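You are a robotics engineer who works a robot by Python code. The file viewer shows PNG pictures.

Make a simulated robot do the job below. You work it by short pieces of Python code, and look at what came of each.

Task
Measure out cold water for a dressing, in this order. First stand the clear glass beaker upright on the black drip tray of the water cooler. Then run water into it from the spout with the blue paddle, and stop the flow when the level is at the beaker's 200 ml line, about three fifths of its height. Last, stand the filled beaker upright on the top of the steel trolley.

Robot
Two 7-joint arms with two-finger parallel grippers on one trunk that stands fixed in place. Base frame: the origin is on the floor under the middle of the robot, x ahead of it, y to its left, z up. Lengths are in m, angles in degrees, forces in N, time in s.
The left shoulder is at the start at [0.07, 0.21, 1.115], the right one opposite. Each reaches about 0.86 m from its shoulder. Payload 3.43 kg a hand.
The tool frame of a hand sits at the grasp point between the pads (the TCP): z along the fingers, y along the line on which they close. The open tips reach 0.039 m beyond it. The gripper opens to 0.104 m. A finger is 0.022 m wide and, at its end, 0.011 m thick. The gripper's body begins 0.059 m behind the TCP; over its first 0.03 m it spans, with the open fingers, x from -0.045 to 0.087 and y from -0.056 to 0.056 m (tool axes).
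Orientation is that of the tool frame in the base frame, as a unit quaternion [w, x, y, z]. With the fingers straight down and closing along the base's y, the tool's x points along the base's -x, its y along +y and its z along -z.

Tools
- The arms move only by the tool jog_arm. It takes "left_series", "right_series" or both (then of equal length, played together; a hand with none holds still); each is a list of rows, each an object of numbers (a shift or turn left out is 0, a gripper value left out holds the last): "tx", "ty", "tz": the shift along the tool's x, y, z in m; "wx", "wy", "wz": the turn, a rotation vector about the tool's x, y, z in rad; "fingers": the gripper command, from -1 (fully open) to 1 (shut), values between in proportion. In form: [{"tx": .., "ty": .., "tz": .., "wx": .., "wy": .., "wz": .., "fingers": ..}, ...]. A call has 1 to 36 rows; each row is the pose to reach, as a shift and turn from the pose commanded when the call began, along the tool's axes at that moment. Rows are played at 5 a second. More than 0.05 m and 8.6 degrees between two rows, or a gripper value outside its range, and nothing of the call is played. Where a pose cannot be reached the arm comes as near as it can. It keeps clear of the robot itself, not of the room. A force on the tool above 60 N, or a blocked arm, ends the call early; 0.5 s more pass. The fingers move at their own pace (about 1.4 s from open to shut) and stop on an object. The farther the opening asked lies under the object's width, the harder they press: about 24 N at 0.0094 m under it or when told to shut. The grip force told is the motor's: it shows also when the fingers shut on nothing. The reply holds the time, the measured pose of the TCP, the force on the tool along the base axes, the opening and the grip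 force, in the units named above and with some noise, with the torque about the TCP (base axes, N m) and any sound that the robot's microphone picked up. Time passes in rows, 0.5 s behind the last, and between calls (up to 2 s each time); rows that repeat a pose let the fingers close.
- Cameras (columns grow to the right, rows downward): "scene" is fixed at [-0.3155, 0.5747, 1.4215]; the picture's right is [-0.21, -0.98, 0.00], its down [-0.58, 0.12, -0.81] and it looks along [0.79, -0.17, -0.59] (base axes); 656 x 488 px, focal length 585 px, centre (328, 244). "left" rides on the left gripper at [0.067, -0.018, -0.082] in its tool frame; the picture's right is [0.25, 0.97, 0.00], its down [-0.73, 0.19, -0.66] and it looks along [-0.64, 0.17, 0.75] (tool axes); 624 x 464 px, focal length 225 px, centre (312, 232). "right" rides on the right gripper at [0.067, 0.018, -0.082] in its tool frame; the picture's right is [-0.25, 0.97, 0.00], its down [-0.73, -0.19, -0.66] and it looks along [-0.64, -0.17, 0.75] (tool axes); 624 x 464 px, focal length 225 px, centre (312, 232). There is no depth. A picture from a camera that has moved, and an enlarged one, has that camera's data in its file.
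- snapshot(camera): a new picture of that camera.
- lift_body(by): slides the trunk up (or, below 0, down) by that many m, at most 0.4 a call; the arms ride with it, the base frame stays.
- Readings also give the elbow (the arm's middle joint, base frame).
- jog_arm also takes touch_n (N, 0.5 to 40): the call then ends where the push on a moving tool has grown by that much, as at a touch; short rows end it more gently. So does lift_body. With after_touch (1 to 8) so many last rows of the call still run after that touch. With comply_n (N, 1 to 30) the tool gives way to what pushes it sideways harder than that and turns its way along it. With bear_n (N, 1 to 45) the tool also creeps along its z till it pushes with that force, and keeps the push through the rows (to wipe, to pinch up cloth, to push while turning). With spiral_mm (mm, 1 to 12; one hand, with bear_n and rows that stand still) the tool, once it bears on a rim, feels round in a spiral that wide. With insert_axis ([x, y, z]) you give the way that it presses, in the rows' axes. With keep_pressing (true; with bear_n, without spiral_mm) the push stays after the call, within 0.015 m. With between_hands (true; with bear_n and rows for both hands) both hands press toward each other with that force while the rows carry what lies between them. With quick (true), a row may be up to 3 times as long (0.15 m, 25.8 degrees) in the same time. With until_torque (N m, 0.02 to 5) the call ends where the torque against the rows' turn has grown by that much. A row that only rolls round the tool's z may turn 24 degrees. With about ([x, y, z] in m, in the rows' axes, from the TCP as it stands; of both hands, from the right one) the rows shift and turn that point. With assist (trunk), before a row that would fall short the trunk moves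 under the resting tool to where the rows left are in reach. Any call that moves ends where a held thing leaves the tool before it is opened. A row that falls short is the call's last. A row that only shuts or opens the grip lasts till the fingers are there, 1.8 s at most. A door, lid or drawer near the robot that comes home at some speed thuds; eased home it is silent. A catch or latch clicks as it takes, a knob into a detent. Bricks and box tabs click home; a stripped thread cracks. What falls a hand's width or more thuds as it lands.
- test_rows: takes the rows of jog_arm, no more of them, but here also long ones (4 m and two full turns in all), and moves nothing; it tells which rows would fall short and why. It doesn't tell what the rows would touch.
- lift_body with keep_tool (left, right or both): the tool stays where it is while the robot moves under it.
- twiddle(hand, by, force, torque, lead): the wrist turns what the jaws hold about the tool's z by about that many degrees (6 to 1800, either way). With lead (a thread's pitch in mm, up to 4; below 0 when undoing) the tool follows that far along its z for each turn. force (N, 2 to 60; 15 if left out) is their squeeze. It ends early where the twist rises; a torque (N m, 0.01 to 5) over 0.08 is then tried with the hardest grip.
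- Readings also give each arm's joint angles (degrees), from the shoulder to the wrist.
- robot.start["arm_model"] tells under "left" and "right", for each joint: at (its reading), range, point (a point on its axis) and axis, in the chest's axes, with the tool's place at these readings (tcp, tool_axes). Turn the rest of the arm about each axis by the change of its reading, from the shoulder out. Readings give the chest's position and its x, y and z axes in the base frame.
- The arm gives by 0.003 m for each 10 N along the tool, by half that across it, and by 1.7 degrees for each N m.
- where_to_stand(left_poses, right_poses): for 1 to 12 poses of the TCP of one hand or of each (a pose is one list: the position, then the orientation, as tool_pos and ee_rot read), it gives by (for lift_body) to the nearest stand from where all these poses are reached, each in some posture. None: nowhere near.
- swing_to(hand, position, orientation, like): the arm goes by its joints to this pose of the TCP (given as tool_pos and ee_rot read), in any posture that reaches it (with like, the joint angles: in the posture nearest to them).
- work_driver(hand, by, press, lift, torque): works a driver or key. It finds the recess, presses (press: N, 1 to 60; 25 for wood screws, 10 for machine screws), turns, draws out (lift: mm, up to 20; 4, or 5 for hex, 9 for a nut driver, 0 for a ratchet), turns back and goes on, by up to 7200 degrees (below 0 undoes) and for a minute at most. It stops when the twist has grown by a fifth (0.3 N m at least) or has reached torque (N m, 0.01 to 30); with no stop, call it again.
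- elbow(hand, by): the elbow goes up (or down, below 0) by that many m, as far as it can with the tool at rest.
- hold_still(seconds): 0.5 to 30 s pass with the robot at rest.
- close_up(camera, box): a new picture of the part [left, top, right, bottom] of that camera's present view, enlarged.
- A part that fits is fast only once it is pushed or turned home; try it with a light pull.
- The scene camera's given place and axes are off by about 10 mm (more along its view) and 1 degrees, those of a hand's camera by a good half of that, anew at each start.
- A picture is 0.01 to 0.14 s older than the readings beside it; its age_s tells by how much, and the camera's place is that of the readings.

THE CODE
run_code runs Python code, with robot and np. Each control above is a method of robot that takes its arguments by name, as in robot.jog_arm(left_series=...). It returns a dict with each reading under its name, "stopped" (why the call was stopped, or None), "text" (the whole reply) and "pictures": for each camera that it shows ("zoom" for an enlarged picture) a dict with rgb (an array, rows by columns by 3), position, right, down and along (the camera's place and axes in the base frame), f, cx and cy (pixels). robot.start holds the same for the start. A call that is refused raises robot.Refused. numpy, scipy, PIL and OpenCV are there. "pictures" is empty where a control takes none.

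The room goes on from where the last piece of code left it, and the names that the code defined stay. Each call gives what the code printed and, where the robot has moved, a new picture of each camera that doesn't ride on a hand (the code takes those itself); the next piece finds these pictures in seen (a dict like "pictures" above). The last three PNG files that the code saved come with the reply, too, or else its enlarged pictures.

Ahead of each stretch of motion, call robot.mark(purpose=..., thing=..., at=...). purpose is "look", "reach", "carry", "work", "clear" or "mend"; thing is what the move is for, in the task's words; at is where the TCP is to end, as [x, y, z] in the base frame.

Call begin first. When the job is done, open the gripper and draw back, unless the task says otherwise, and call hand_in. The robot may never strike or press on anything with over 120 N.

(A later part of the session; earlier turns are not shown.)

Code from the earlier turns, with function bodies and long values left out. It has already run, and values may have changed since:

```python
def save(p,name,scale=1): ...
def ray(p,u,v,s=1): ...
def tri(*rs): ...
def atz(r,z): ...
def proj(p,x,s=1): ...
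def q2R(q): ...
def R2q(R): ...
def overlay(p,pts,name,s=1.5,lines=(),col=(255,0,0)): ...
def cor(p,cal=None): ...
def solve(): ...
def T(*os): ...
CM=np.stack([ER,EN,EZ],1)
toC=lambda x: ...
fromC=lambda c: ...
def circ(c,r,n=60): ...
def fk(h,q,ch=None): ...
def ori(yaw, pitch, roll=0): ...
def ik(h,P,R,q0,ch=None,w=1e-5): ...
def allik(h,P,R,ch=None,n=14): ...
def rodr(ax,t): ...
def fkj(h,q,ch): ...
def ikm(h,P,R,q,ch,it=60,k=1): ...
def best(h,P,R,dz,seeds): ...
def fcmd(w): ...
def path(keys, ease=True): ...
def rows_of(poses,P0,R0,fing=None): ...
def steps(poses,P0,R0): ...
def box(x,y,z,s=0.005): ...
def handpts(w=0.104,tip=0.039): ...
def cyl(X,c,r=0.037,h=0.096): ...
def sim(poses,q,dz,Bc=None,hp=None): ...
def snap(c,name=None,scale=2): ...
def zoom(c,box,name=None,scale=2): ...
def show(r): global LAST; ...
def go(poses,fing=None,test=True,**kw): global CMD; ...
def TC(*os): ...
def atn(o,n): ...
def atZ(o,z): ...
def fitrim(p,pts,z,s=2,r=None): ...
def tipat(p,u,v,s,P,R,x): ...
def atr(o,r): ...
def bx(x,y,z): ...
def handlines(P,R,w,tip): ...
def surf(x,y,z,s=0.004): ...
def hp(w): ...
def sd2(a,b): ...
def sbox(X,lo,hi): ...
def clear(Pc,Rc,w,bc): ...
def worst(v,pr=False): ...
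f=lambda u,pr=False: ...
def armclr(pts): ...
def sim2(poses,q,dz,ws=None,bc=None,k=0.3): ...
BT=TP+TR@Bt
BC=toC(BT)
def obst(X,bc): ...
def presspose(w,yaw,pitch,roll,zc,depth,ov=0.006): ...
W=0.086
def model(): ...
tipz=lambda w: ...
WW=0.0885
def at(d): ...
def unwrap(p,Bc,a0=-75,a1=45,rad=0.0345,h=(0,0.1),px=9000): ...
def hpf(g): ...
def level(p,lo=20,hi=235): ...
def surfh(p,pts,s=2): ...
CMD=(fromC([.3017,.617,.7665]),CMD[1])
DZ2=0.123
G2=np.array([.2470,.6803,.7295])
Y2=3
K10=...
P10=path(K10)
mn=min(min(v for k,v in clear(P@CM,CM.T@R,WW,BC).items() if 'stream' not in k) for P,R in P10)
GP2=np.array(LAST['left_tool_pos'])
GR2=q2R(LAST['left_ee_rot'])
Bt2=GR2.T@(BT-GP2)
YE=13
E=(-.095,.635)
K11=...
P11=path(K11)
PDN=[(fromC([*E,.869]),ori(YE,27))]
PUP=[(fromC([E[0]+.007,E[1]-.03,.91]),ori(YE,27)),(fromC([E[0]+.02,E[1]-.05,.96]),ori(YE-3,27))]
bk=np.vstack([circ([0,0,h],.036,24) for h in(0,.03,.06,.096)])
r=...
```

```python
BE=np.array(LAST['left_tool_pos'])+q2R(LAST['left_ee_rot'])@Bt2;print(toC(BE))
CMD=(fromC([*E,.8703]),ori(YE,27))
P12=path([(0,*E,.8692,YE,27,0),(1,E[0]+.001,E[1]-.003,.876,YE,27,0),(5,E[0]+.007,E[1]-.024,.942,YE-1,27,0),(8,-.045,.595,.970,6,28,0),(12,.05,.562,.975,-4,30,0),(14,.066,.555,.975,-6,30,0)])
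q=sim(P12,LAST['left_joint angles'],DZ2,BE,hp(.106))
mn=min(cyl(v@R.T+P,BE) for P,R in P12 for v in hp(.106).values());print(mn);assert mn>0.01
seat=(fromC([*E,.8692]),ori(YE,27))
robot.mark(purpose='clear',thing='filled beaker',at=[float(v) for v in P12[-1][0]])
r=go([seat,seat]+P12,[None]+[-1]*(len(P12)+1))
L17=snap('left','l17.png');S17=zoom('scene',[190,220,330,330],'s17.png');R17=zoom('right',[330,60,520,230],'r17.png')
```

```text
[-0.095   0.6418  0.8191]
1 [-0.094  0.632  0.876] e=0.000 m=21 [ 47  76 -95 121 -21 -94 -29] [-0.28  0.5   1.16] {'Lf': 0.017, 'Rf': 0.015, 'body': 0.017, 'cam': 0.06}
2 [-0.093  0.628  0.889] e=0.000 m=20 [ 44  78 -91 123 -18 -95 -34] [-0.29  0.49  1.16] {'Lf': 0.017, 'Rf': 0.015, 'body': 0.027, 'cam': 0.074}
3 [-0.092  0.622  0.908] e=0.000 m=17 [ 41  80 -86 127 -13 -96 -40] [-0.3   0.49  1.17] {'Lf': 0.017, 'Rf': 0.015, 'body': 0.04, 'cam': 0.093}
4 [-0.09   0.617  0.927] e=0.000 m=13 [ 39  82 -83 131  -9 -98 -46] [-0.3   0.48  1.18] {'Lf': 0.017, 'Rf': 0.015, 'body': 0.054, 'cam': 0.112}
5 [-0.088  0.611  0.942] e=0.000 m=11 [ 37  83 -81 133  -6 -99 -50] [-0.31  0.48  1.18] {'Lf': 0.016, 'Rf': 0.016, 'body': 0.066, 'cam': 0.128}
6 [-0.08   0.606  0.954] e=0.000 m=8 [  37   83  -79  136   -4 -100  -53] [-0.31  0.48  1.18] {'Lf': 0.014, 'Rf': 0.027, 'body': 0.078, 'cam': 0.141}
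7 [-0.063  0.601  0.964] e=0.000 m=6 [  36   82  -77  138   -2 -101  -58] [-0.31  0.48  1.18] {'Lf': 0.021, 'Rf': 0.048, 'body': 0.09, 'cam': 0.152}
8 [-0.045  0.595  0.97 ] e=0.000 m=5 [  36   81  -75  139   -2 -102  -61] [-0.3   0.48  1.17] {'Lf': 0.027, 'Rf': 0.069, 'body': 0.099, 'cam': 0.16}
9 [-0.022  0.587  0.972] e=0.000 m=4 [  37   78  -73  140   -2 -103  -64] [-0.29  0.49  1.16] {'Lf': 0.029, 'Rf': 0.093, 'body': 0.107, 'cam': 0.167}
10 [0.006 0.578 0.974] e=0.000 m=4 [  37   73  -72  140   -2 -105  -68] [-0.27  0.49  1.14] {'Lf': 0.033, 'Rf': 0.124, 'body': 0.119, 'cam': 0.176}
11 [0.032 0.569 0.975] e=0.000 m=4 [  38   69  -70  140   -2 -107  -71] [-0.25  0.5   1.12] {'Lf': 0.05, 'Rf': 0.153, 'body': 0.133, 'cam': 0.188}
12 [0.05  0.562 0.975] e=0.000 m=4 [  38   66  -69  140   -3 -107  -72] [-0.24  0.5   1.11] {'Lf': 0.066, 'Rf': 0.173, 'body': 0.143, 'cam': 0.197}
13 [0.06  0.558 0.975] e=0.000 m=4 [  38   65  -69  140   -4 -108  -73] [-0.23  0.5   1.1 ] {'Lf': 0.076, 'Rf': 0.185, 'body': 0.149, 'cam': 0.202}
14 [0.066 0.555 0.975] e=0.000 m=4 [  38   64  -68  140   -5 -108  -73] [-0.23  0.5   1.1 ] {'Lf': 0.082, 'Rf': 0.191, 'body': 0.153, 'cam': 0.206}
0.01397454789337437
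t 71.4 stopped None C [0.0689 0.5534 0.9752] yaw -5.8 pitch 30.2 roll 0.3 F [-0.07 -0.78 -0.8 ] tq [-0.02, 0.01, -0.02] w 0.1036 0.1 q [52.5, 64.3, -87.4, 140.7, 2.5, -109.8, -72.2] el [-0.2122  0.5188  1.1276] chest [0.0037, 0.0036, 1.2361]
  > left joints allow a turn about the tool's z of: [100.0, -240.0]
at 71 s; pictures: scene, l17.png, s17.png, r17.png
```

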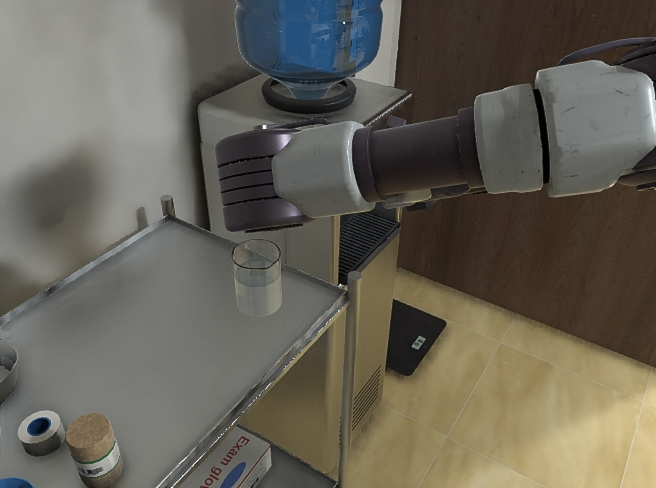

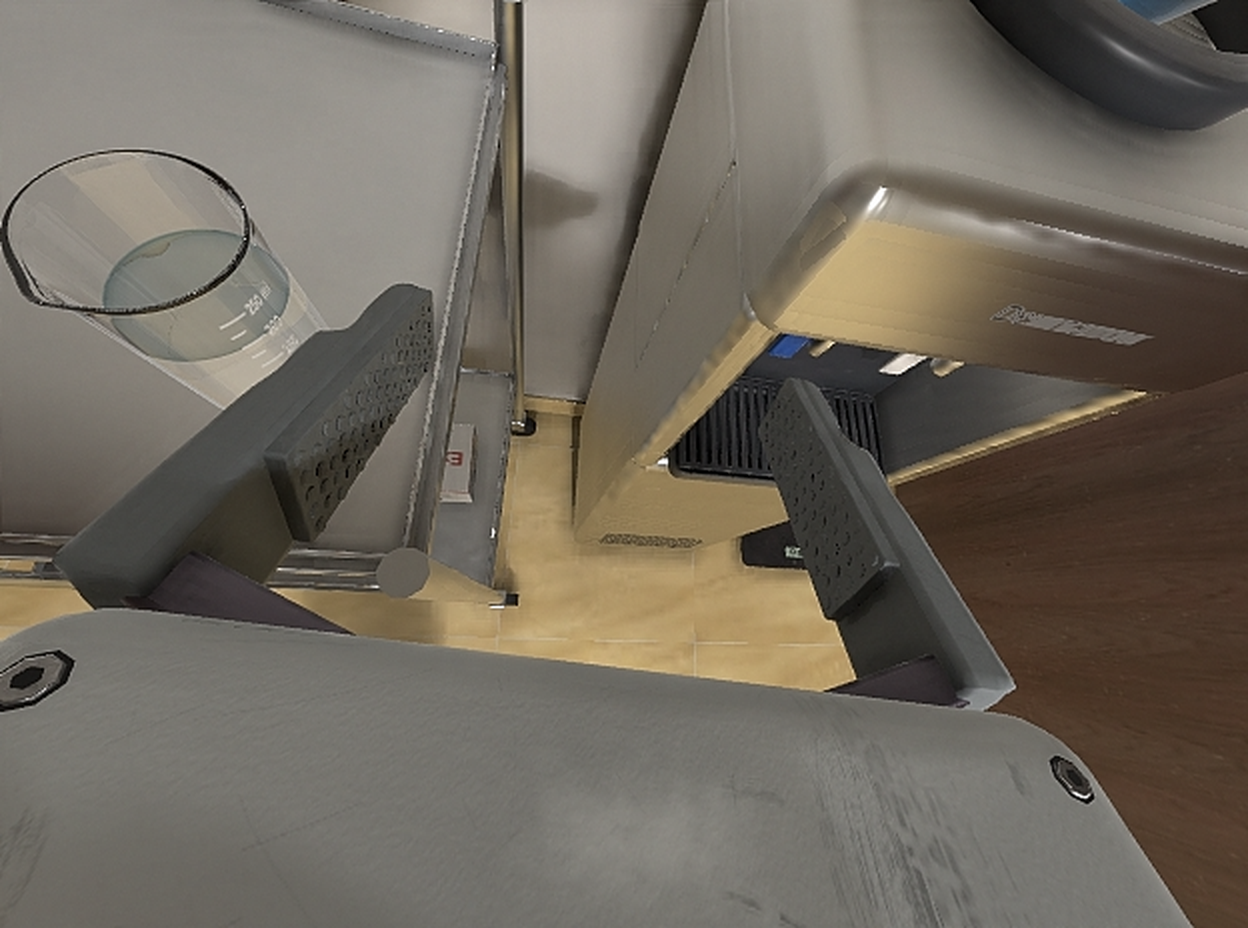

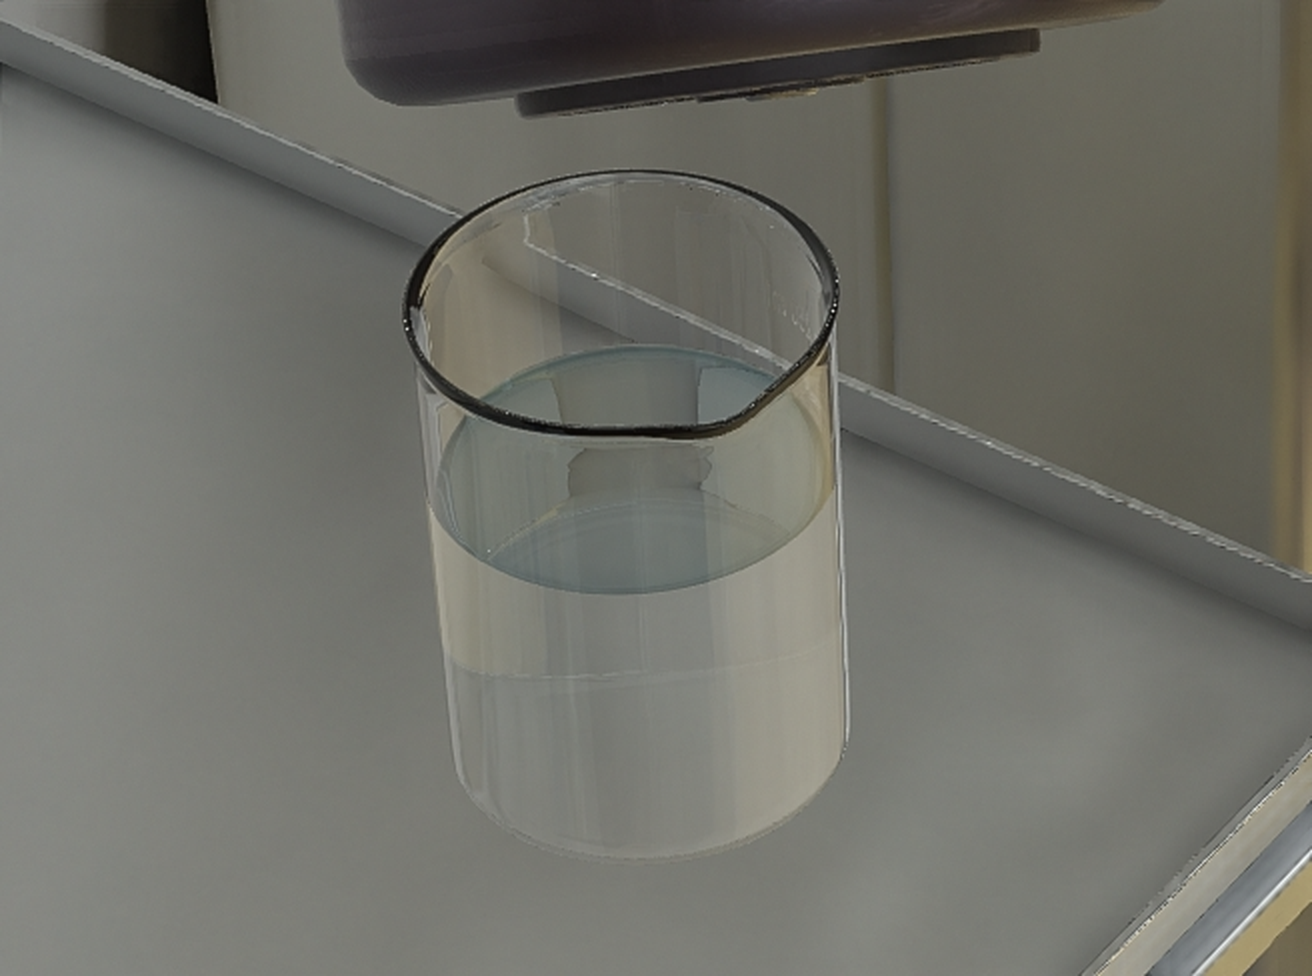

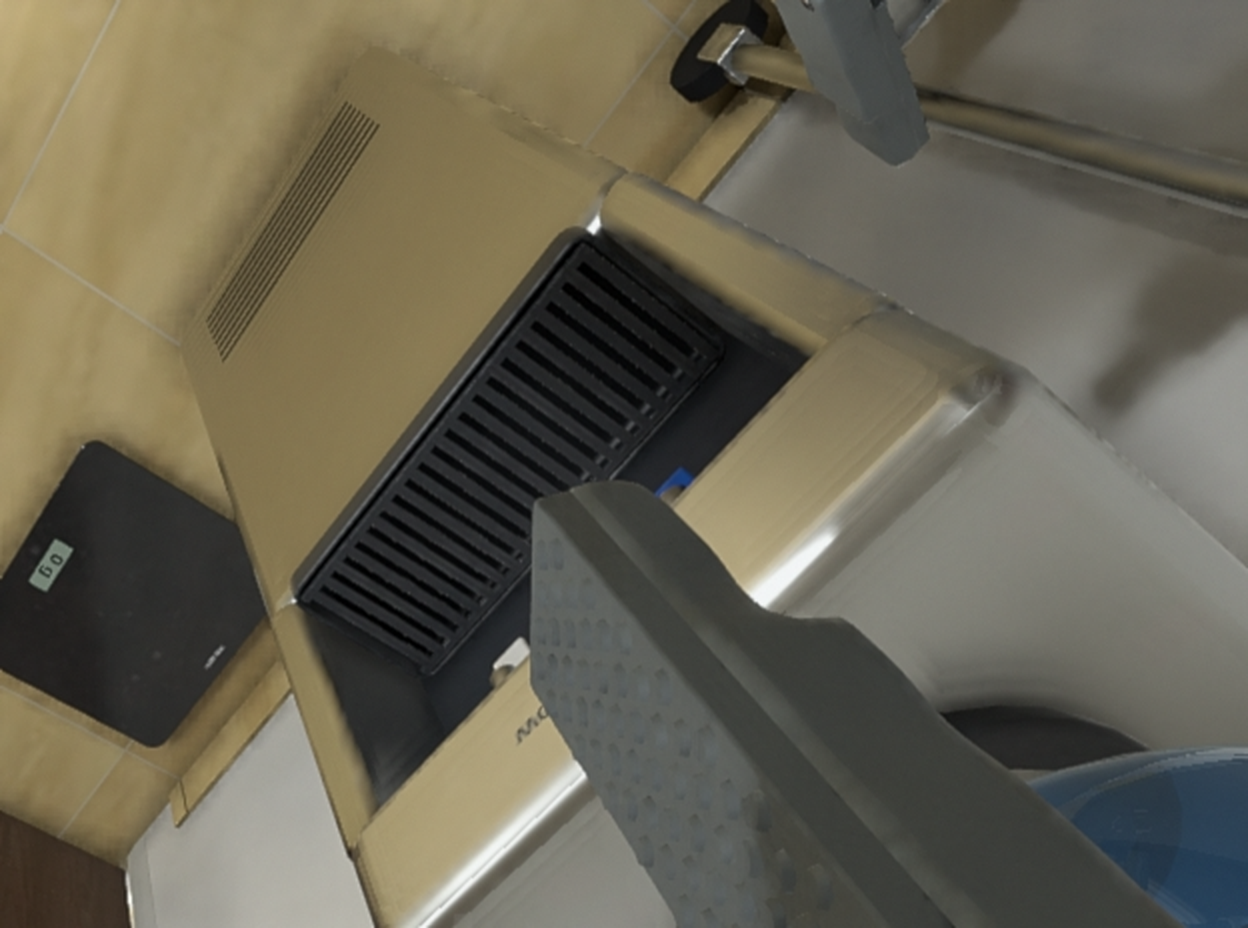

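Request:
hand_in()

```text
Handed in.
```

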